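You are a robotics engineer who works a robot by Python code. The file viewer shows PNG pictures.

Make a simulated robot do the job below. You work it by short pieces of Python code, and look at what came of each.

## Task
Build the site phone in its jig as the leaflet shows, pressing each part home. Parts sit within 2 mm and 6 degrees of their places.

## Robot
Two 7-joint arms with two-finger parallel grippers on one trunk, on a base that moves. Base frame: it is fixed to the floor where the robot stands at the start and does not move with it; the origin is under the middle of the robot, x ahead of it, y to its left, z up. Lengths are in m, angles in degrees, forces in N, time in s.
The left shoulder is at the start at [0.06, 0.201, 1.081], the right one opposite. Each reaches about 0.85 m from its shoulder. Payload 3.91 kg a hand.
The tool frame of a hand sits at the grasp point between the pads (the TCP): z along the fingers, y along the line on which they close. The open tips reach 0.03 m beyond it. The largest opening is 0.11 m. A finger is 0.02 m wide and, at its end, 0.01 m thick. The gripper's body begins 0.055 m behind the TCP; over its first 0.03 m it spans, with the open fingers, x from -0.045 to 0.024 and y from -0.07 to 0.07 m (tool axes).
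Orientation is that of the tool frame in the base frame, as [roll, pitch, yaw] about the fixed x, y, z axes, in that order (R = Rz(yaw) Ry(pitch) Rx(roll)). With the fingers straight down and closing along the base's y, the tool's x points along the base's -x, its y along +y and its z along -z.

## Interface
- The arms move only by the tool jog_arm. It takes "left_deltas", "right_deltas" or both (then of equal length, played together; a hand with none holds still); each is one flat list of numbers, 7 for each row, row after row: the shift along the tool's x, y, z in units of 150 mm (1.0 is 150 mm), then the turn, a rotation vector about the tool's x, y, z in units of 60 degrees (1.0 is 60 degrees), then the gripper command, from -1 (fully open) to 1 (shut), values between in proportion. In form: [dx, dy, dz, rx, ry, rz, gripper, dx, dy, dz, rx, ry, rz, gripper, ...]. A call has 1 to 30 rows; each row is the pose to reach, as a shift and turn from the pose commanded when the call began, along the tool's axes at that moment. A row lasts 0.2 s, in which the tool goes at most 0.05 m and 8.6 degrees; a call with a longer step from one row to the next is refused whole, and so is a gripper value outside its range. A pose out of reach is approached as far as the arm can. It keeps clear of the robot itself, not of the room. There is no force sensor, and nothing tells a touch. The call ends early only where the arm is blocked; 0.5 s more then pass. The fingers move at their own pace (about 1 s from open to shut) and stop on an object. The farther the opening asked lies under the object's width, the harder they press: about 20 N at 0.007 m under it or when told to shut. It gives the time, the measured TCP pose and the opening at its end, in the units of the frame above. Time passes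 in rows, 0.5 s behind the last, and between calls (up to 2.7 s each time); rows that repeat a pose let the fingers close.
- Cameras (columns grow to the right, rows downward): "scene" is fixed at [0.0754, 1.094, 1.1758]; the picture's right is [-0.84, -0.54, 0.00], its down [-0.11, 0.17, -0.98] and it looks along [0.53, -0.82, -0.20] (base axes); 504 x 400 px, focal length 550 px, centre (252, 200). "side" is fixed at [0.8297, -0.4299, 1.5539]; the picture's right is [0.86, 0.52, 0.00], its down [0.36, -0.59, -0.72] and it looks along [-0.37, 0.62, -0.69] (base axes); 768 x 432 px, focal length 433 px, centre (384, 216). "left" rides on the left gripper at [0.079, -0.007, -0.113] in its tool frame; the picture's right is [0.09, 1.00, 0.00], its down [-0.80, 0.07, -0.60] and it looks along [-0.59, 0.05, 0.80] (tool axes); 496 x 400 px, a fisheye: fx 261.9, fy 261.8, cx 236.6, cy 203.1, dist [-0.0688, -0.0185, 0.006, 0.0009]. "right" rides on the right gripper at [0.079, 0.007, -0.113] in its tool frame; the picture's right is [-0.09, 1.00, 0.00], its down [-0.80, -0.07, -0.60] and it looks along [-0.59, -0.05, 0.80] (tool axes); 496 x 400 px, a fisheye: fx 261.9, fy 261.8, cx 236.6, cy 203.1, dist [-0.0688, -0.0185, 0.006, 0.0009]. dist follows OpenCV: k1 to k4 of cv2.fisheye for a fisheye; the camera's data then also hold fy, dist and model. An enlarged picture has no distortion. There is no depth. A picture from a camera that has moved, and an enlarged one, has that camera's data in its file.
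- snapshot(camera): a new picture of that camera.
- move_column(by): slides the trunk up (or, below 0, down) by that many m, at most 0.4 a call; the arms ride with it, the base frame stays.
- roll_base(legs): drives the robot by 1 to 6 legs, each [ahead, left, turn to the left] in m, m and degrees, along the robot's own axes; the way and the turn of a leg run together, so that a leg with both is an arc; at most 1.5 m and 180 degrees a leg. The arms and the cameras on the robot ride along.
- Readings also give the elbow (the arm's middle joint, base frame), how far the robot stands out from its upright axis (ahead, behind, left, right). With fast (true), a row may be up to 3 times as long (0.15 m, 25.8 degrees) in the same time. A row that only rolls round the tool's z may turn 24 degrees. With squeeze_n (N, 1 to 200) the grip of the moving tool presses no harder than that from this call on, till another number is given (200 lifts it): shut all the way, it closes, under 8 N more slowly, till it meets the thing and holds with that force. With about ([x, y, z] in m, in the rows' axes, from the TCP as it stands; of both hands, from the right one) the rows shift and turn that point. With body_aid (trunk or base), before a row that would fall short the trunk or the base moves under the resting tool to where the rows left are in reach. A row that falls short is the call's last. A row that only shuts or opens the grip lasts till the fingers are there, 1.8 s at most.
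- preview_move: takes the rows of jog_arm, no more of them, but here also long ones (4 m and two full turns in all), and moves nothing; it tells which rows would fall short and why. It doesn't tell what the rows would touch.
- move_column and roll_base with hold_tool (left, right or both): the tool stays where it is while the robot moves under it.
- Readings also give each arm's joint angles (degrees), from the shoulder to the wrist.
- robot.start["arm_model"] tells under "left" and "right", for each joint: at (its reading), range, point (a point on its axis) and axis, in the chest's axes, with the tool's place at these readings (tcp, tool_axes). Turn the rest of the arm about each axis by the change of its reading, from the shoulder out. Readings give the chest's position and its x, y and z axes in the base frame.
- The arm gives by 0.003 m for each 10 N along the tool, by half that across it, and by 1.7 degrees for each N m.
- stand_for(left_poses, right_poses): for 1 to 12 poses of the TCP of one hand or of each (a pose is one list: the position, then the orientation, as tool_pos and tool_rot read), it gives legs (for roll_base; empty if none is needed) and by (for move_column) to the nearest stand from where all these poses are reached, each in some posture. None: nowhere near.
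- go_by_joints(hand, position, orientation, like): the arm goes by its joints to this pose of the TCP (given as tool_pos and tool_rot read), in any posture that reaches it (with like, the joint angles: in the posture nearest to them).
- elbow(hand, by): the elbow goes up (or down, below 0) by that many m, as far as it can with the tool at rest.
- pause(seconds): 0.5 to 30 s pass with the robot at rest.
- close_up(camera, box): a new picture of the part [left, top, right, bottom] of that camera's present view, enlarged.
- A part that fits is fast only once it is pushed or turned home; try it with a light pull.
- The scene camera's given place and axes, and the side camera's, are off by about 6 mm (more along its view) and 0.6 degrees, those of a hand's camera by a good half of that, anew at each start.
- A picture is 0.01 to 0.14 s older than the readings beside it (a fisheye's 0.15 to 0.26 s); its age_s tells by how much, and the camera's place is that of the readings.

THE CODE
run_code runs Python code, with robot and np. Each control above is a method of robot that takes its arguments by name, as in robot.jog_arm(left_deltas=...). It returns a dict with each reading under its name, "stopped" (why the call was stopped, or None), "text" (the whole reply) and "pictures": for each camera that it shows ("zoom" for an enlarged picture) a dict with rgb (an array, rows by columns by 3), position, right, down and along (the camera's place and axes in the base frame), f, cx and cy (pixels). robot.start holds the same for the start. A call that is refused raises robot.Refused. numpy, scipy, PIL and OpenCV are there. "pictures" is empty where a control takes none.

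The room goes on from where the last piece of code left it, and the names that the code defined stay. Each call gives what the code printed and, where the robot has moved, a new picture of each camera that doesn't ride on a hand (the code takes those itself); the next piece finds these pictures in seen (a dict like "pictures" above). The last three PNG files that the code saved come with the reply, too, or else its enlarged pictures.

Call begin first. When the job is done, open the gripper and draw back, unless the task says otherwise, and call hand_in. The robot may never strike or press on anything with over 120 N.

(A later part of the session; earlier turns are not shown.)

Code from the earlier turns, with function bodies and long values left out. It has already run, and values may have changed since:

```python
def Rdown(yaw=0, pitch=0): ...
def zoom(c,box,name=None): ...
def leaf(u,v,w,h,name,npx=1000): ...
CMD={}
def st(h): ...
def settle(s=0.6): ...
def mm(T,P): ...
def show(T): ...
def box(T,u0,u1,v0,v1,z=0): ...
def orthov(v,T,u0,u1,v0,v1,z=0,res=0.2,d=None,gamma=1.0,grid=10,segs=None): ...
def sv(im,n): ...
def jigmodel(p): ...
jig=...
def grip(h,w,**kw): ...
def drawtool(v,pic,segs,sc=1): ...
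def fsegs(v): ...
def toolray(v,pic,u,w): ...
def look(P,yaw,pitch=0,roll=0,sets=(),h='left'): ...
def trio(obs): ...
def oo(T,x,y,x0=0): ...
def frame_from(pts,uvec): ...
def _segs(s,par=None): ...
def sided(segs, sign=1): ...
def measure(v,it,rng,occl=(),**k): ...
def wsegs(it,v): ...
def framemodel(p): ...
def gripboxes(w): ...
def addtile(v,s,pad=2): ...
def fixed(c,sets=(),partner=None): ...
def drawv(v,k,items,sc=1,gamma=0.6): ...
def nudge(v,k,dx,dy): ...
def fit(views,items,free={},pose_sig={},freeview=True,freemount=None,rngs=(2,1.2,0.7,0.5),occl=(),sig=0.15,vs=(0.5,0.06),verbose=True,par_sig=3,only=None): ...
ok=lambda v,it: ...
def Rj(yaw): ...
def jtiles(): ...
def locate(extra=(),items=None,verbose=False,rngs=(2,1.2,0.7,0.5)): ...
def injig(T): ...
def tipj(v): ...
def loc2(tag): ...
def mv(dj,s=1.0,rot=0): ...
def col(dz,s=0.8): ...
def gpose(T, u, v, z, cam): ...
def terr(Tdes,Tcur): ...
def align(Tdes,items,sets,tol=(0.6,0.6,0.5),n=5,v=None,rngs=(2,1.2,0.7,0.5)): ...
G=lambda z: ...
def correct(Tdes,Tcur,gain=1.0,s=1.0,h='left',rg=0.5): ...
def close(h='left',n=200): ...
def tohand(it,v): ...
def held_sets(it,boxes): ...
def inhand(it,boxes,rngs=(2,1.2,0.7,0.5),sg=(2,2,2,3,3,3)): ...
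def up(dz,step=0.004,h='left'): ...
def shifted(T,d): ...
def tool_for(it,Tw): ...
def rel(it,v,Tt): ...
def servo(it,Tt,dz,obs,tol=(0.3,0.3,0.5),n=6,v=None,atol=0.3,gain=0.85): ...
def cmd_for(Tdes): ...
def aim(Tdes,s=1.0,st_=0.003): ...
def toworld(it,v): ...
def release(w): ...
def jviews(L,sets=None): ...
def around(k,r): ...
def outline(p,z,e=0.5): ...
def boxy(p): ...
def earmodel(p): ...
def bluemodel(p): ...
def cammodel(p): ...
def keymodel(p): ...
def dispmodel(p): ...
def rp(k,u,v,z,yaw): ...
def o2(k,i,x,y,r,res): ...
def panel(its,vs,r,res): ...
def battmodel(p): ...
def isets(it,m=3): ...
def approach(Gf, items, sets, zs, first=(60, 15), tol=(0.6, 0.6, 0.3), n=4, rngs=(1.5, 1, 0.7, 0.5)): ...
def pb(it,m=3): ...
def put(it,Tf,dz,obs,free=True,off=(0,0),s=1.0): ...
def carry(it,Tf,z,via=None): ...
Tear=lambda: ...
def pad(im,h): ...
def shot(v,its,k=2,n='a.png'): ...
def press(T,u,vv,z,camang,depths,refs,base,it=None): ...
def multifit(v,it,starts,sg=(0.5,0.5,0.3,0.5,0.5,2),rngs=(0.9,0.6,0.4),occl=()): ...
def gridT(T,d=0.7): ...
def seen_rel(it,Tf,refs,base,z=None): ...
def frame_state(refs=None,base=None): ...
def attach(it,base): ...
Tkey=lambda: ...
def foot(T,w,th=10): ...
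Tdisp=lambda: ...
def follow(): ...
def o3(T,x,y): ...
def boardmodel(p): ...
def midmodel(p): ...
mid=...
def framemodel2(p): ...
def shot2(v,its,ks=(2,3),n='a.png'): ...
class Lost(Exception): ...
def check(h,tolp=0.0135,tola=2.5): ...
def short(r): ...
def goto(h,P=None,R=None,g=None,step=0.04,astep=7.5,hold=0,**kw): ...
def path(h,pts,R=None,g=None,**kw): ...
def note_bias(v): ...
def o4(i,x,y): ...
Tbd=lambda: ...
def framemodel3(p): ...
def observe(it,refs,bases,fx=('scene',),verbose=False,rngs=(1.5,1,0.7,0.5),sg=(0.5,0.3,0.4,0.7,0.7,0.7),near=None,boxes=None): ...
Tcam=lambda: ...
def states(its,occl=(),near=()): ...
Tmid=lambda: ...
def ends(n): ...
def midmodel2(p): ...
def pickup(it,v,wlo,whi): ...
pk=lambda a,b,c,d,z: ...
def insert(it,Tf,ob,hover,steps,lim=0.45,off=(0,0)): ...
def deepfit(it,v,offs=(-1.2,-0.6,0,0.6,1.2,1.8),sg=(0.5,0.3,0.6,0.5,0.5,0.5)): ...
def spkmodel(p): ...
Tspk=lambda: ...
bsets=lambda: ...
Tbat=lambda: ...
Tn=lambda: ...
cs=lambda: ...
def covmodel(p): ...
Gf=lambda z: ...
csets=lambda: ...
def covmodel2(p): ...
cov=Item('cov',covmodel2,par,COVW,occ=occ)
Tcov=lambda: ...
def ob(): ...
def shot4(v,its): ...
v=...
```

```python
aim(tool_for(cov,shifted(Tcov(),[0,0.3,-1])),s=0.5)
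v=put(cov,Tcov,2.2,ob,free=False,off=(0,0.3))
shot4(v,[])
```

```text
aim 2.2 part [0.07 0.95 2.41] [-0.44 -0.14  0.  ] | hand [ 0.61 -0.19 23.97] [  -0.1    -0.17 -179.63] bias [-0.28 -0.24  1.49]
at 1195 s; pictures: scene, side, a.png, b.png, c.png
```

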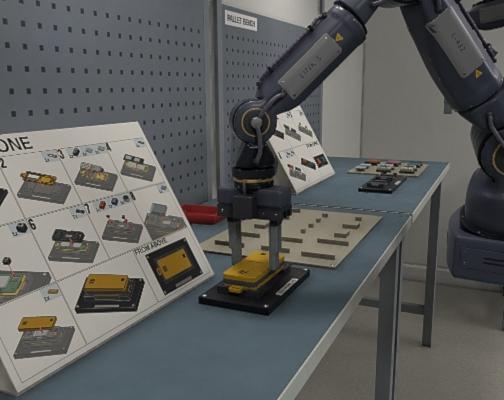

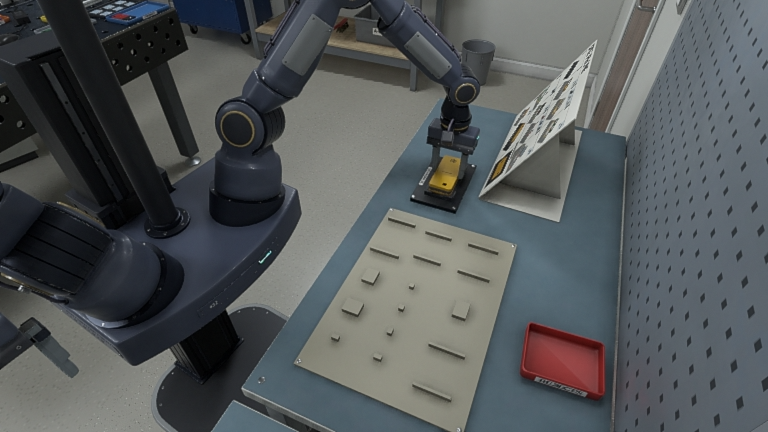

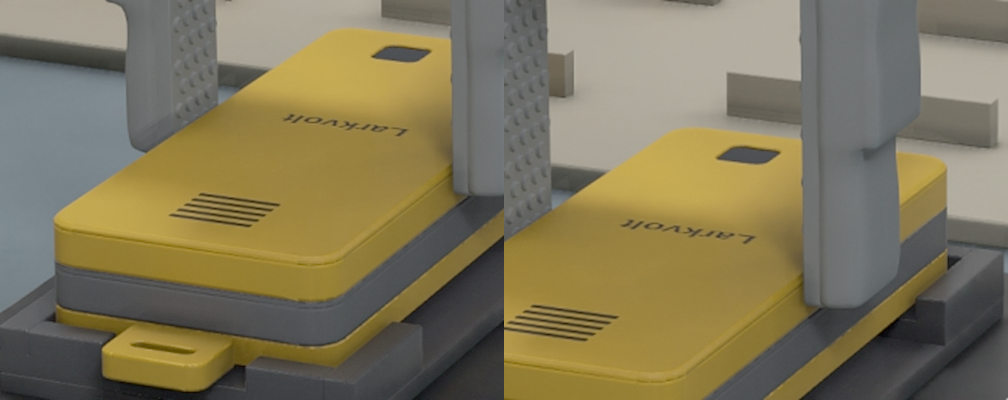

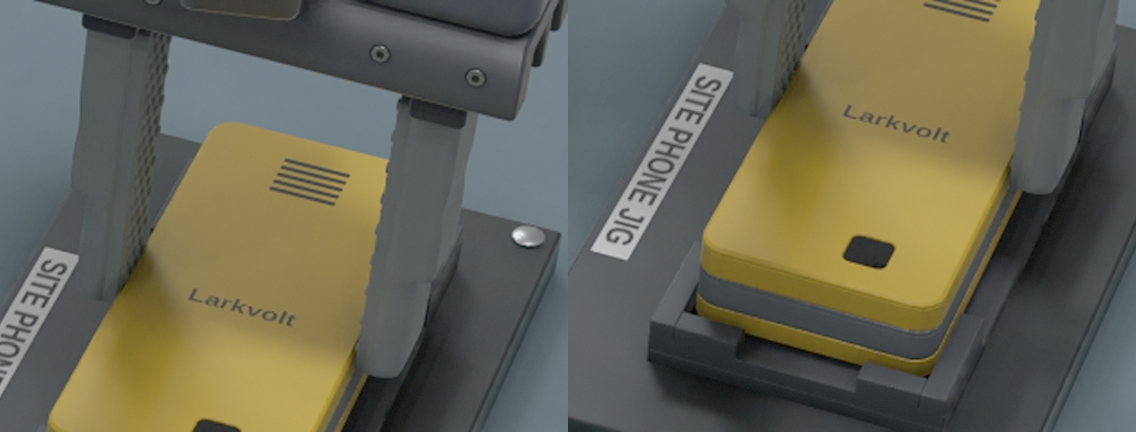

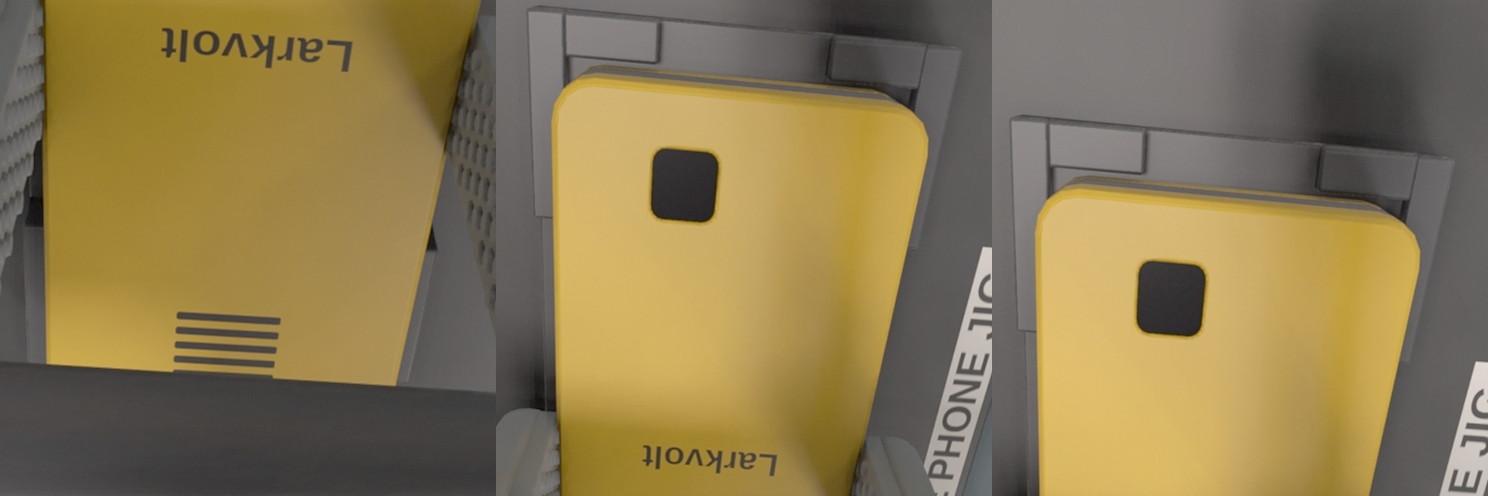

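```python
Tn=lambda:shifted(jig.T,[0.1,0,21.7])
for dz in (0.8,-1.5,-4.5,-0.6): v=put(cov,Tn,dz,ob,free=False)
toworld(cov,v);release(0.066);up(16)
p=CMD['left'][0];goto('left',[p[0],p[1],0.985],step=0.015);grip('left',0.11)
FV_=[]
def fin(P,yaw):
    v=look(P,yaw,0,sets=jtiles()+[box(cov.T,-80,0,-32,32,-8),box(cov.T,0,70,-32,32,-8)]);fit([v],[jig],rngs=(2,1.2,0.7,0.5),verbose=False,occl=[cov,mid],vs=(1,0.06));FV_.append(v)
fin(mm(jig.T,[-20,0,115]),98)
fin(mm(jig.T,[0,-15,115]),8)
fs_=[fixed(c,[box(cov.T,-80,0,-32,32,-10),box(cov.T,0,70,-32,32,-10)],partner=FV_[-1]) for c in('side','scene')]
fit(FV_+fs_,[cov],pose_sig={'cov':[1,1,1,1,1,1]},rngs=(1,0.7,0.5,0.4),freeview=False)
print('cover in jig',show(injig(cov.T)))
v=FV_[-1];v.others=fs_
sv(np.hstack([t['rgb'] for t in fs_[1].tiles]),'a.png');sv(np.hstack([t['rgb'][:,100:668] for t in fs_[0].tiles]),'b.png')
sv(orthov(FV_[-1],cov.T,-90,80,-50,42,res=0.15,gamma=0.7),'c.png')
```

```text
aim 0.8 part [0.11 0.54 1.01] [-0.28 -0.11 -0.15] | hand [ 0.61 -0.21 23.95] [  -0.1    -0.24 -179.64] bias [-0.38 -0.36  1.48]
  aim -1.5 part [0.24 0.48 0.14] [-0.2   0.   -0.13] | hand [ 0.58 -0.23 23.95] [  -0.09   -0.29 -179.69] bias [-0.4  -0.52  2.93]
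  aim -4.5 part [0.34 0.52 0.06] [-0.17  0.04 -0.11] | hand [ 0.55 -0.2  23.97] [  -0.1    -0.22 -179.65] bias [-0.32 -0.58  5.88]
  aim -0.6 part [0.2  0.27 0.2 ] [-0.22 -0.02 -0.19] | hand [ 0.56 -0.21 23.96] [  -0.1    -0.24 -179.64] bias [-0.62 -0.47  2.09]
 cov [left n=612 med=0.041 in=0.97] [side n=289 med=0.046 in=0.65] [scene n=297 med=0.076 in=0.84] T=[525.32 373.92 892.09] [-82.1    0.02  -0.12] sd=[0.02 0.02 0.02 0.03 0.07 0.03]
cover in jig (array([-0.08,  0.29, 21.95]), array([-0.2 ,  0.03, -0.09]))
at 1212 s; pictures: scene, side, a.png, b.png, c.png
```

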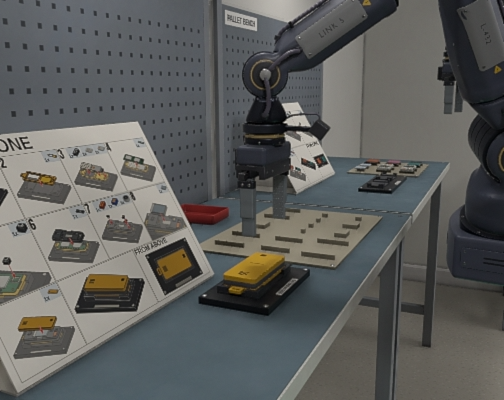

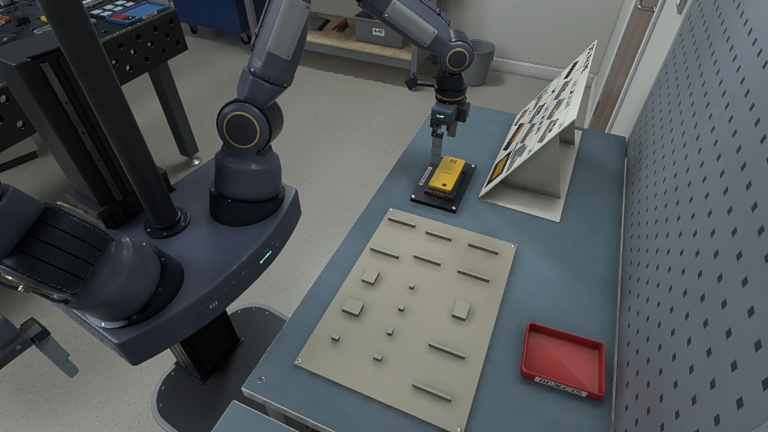

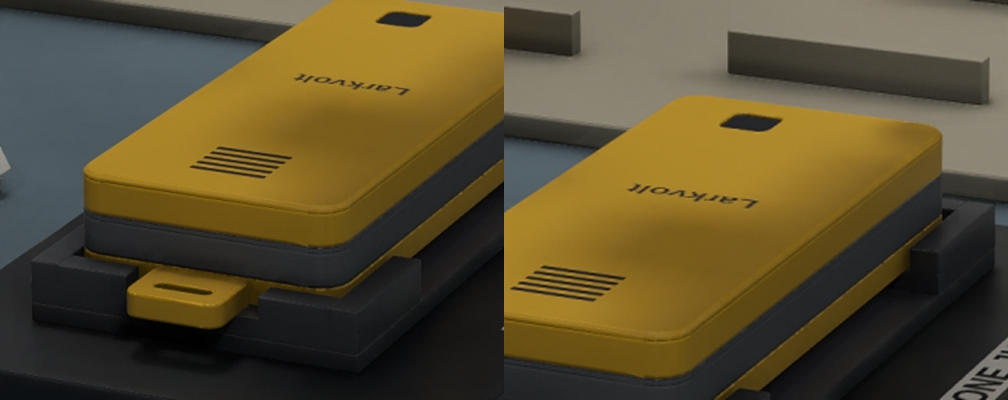

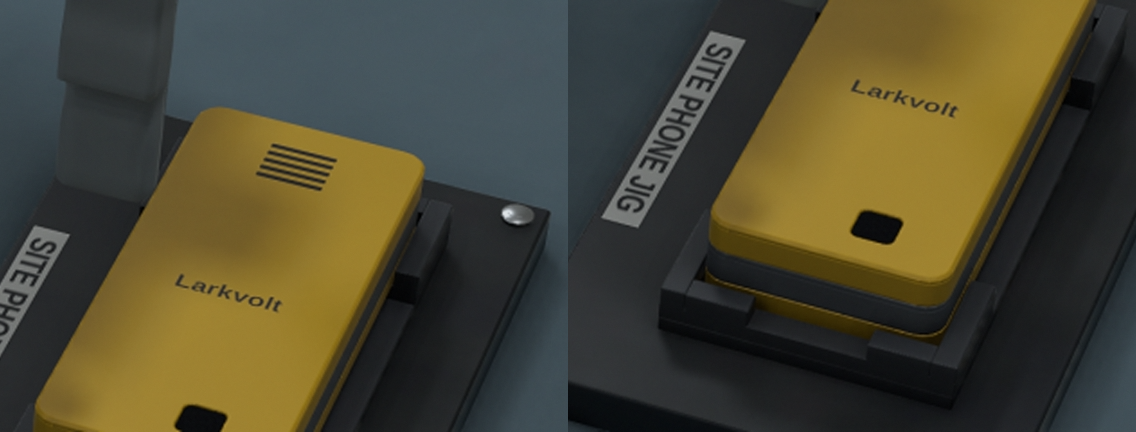

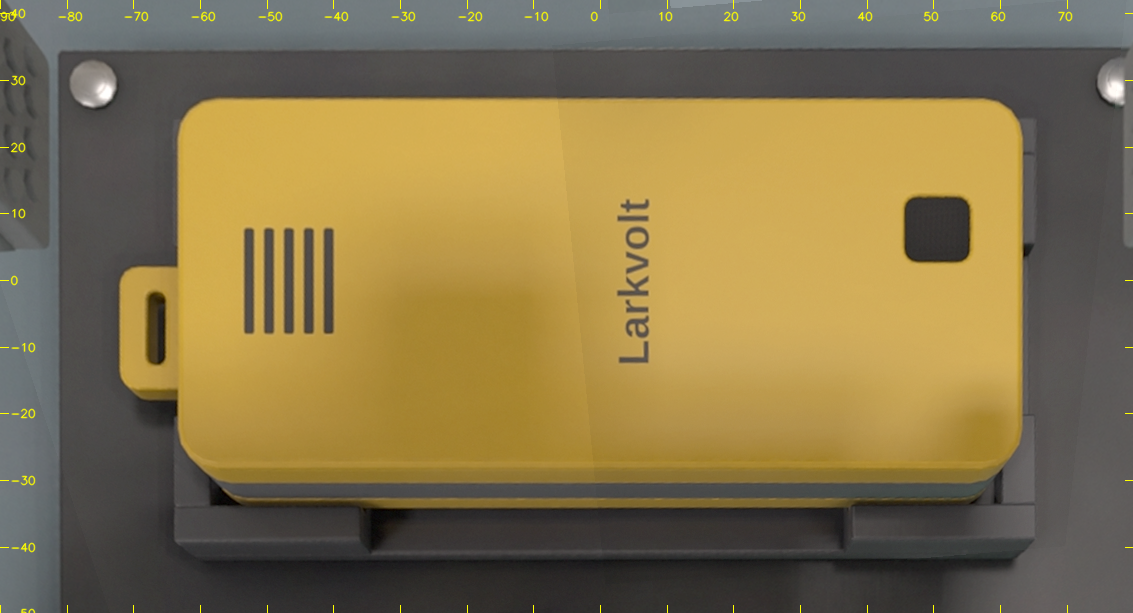

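```python
goto('left',[0.48,0.36,1.07],Rdown(5),step=0.025)
goto('left',[0.42,0.38,1.11],Rdown(0),step=0.025);settle(2)
st('left');st('right')
z1=zoom('scene',[0,120,215,395]);z2=zoom('scene',[135,230,320,330])
sv(np.hstack([z1['rgb'],z2['rgb']]),'a.png')
try:
    L_=np.asarray(leaf);print(L_.shape);sv(L_,'b.png')
except Exception as ex: print(ex)
```

```text
left [0.4181, 0.3802, 1.1089] [-180.0, 0.3, -180.0] w 0.1099 err [-1.9  0.2 -1.1] [-0.  -0.3  0. ] q [27.0, -3.5, -15.0, 96.1, -16.0, 73.8, -39.3] t 1216.6
right [0.4195, -0.4783, 1.1301] [-179.9, -0.1, 179.9] w 0.1101 err [ 0.  -0.5 -0.9] [0. 0. 0.] q [-7.8, -15.2, -18.0, 110.5, -24.7, 81.3, -6.5] t 1216.6
()
int() argument must be a string, a bytes-like object or a real number, not 'function'
at 1217 s; pictures: scene, side, a.png
```

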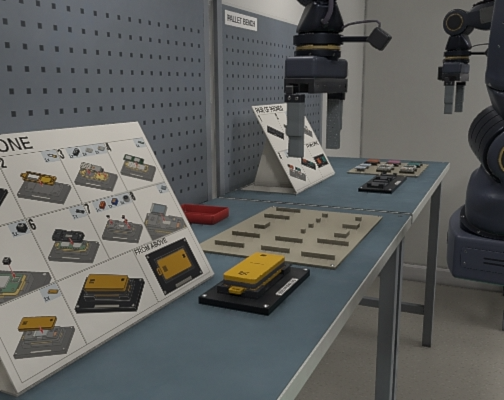

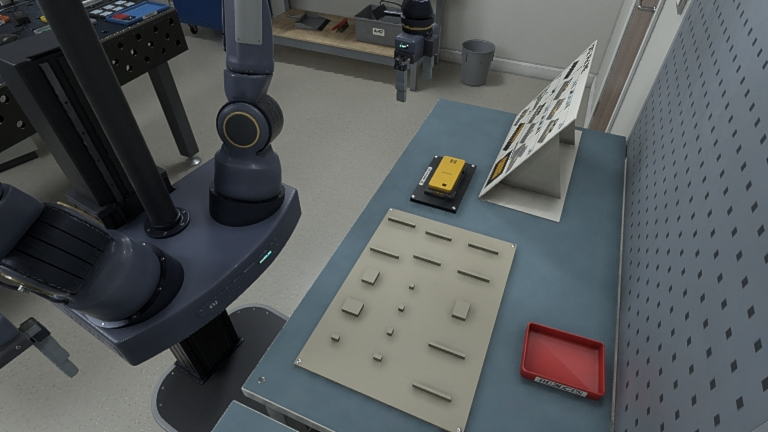

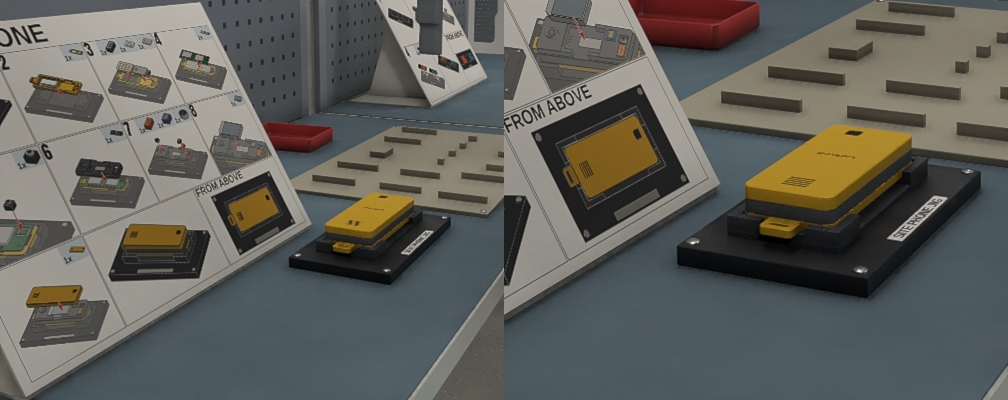

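Request:
hand_in()

```text
Handed in.
```

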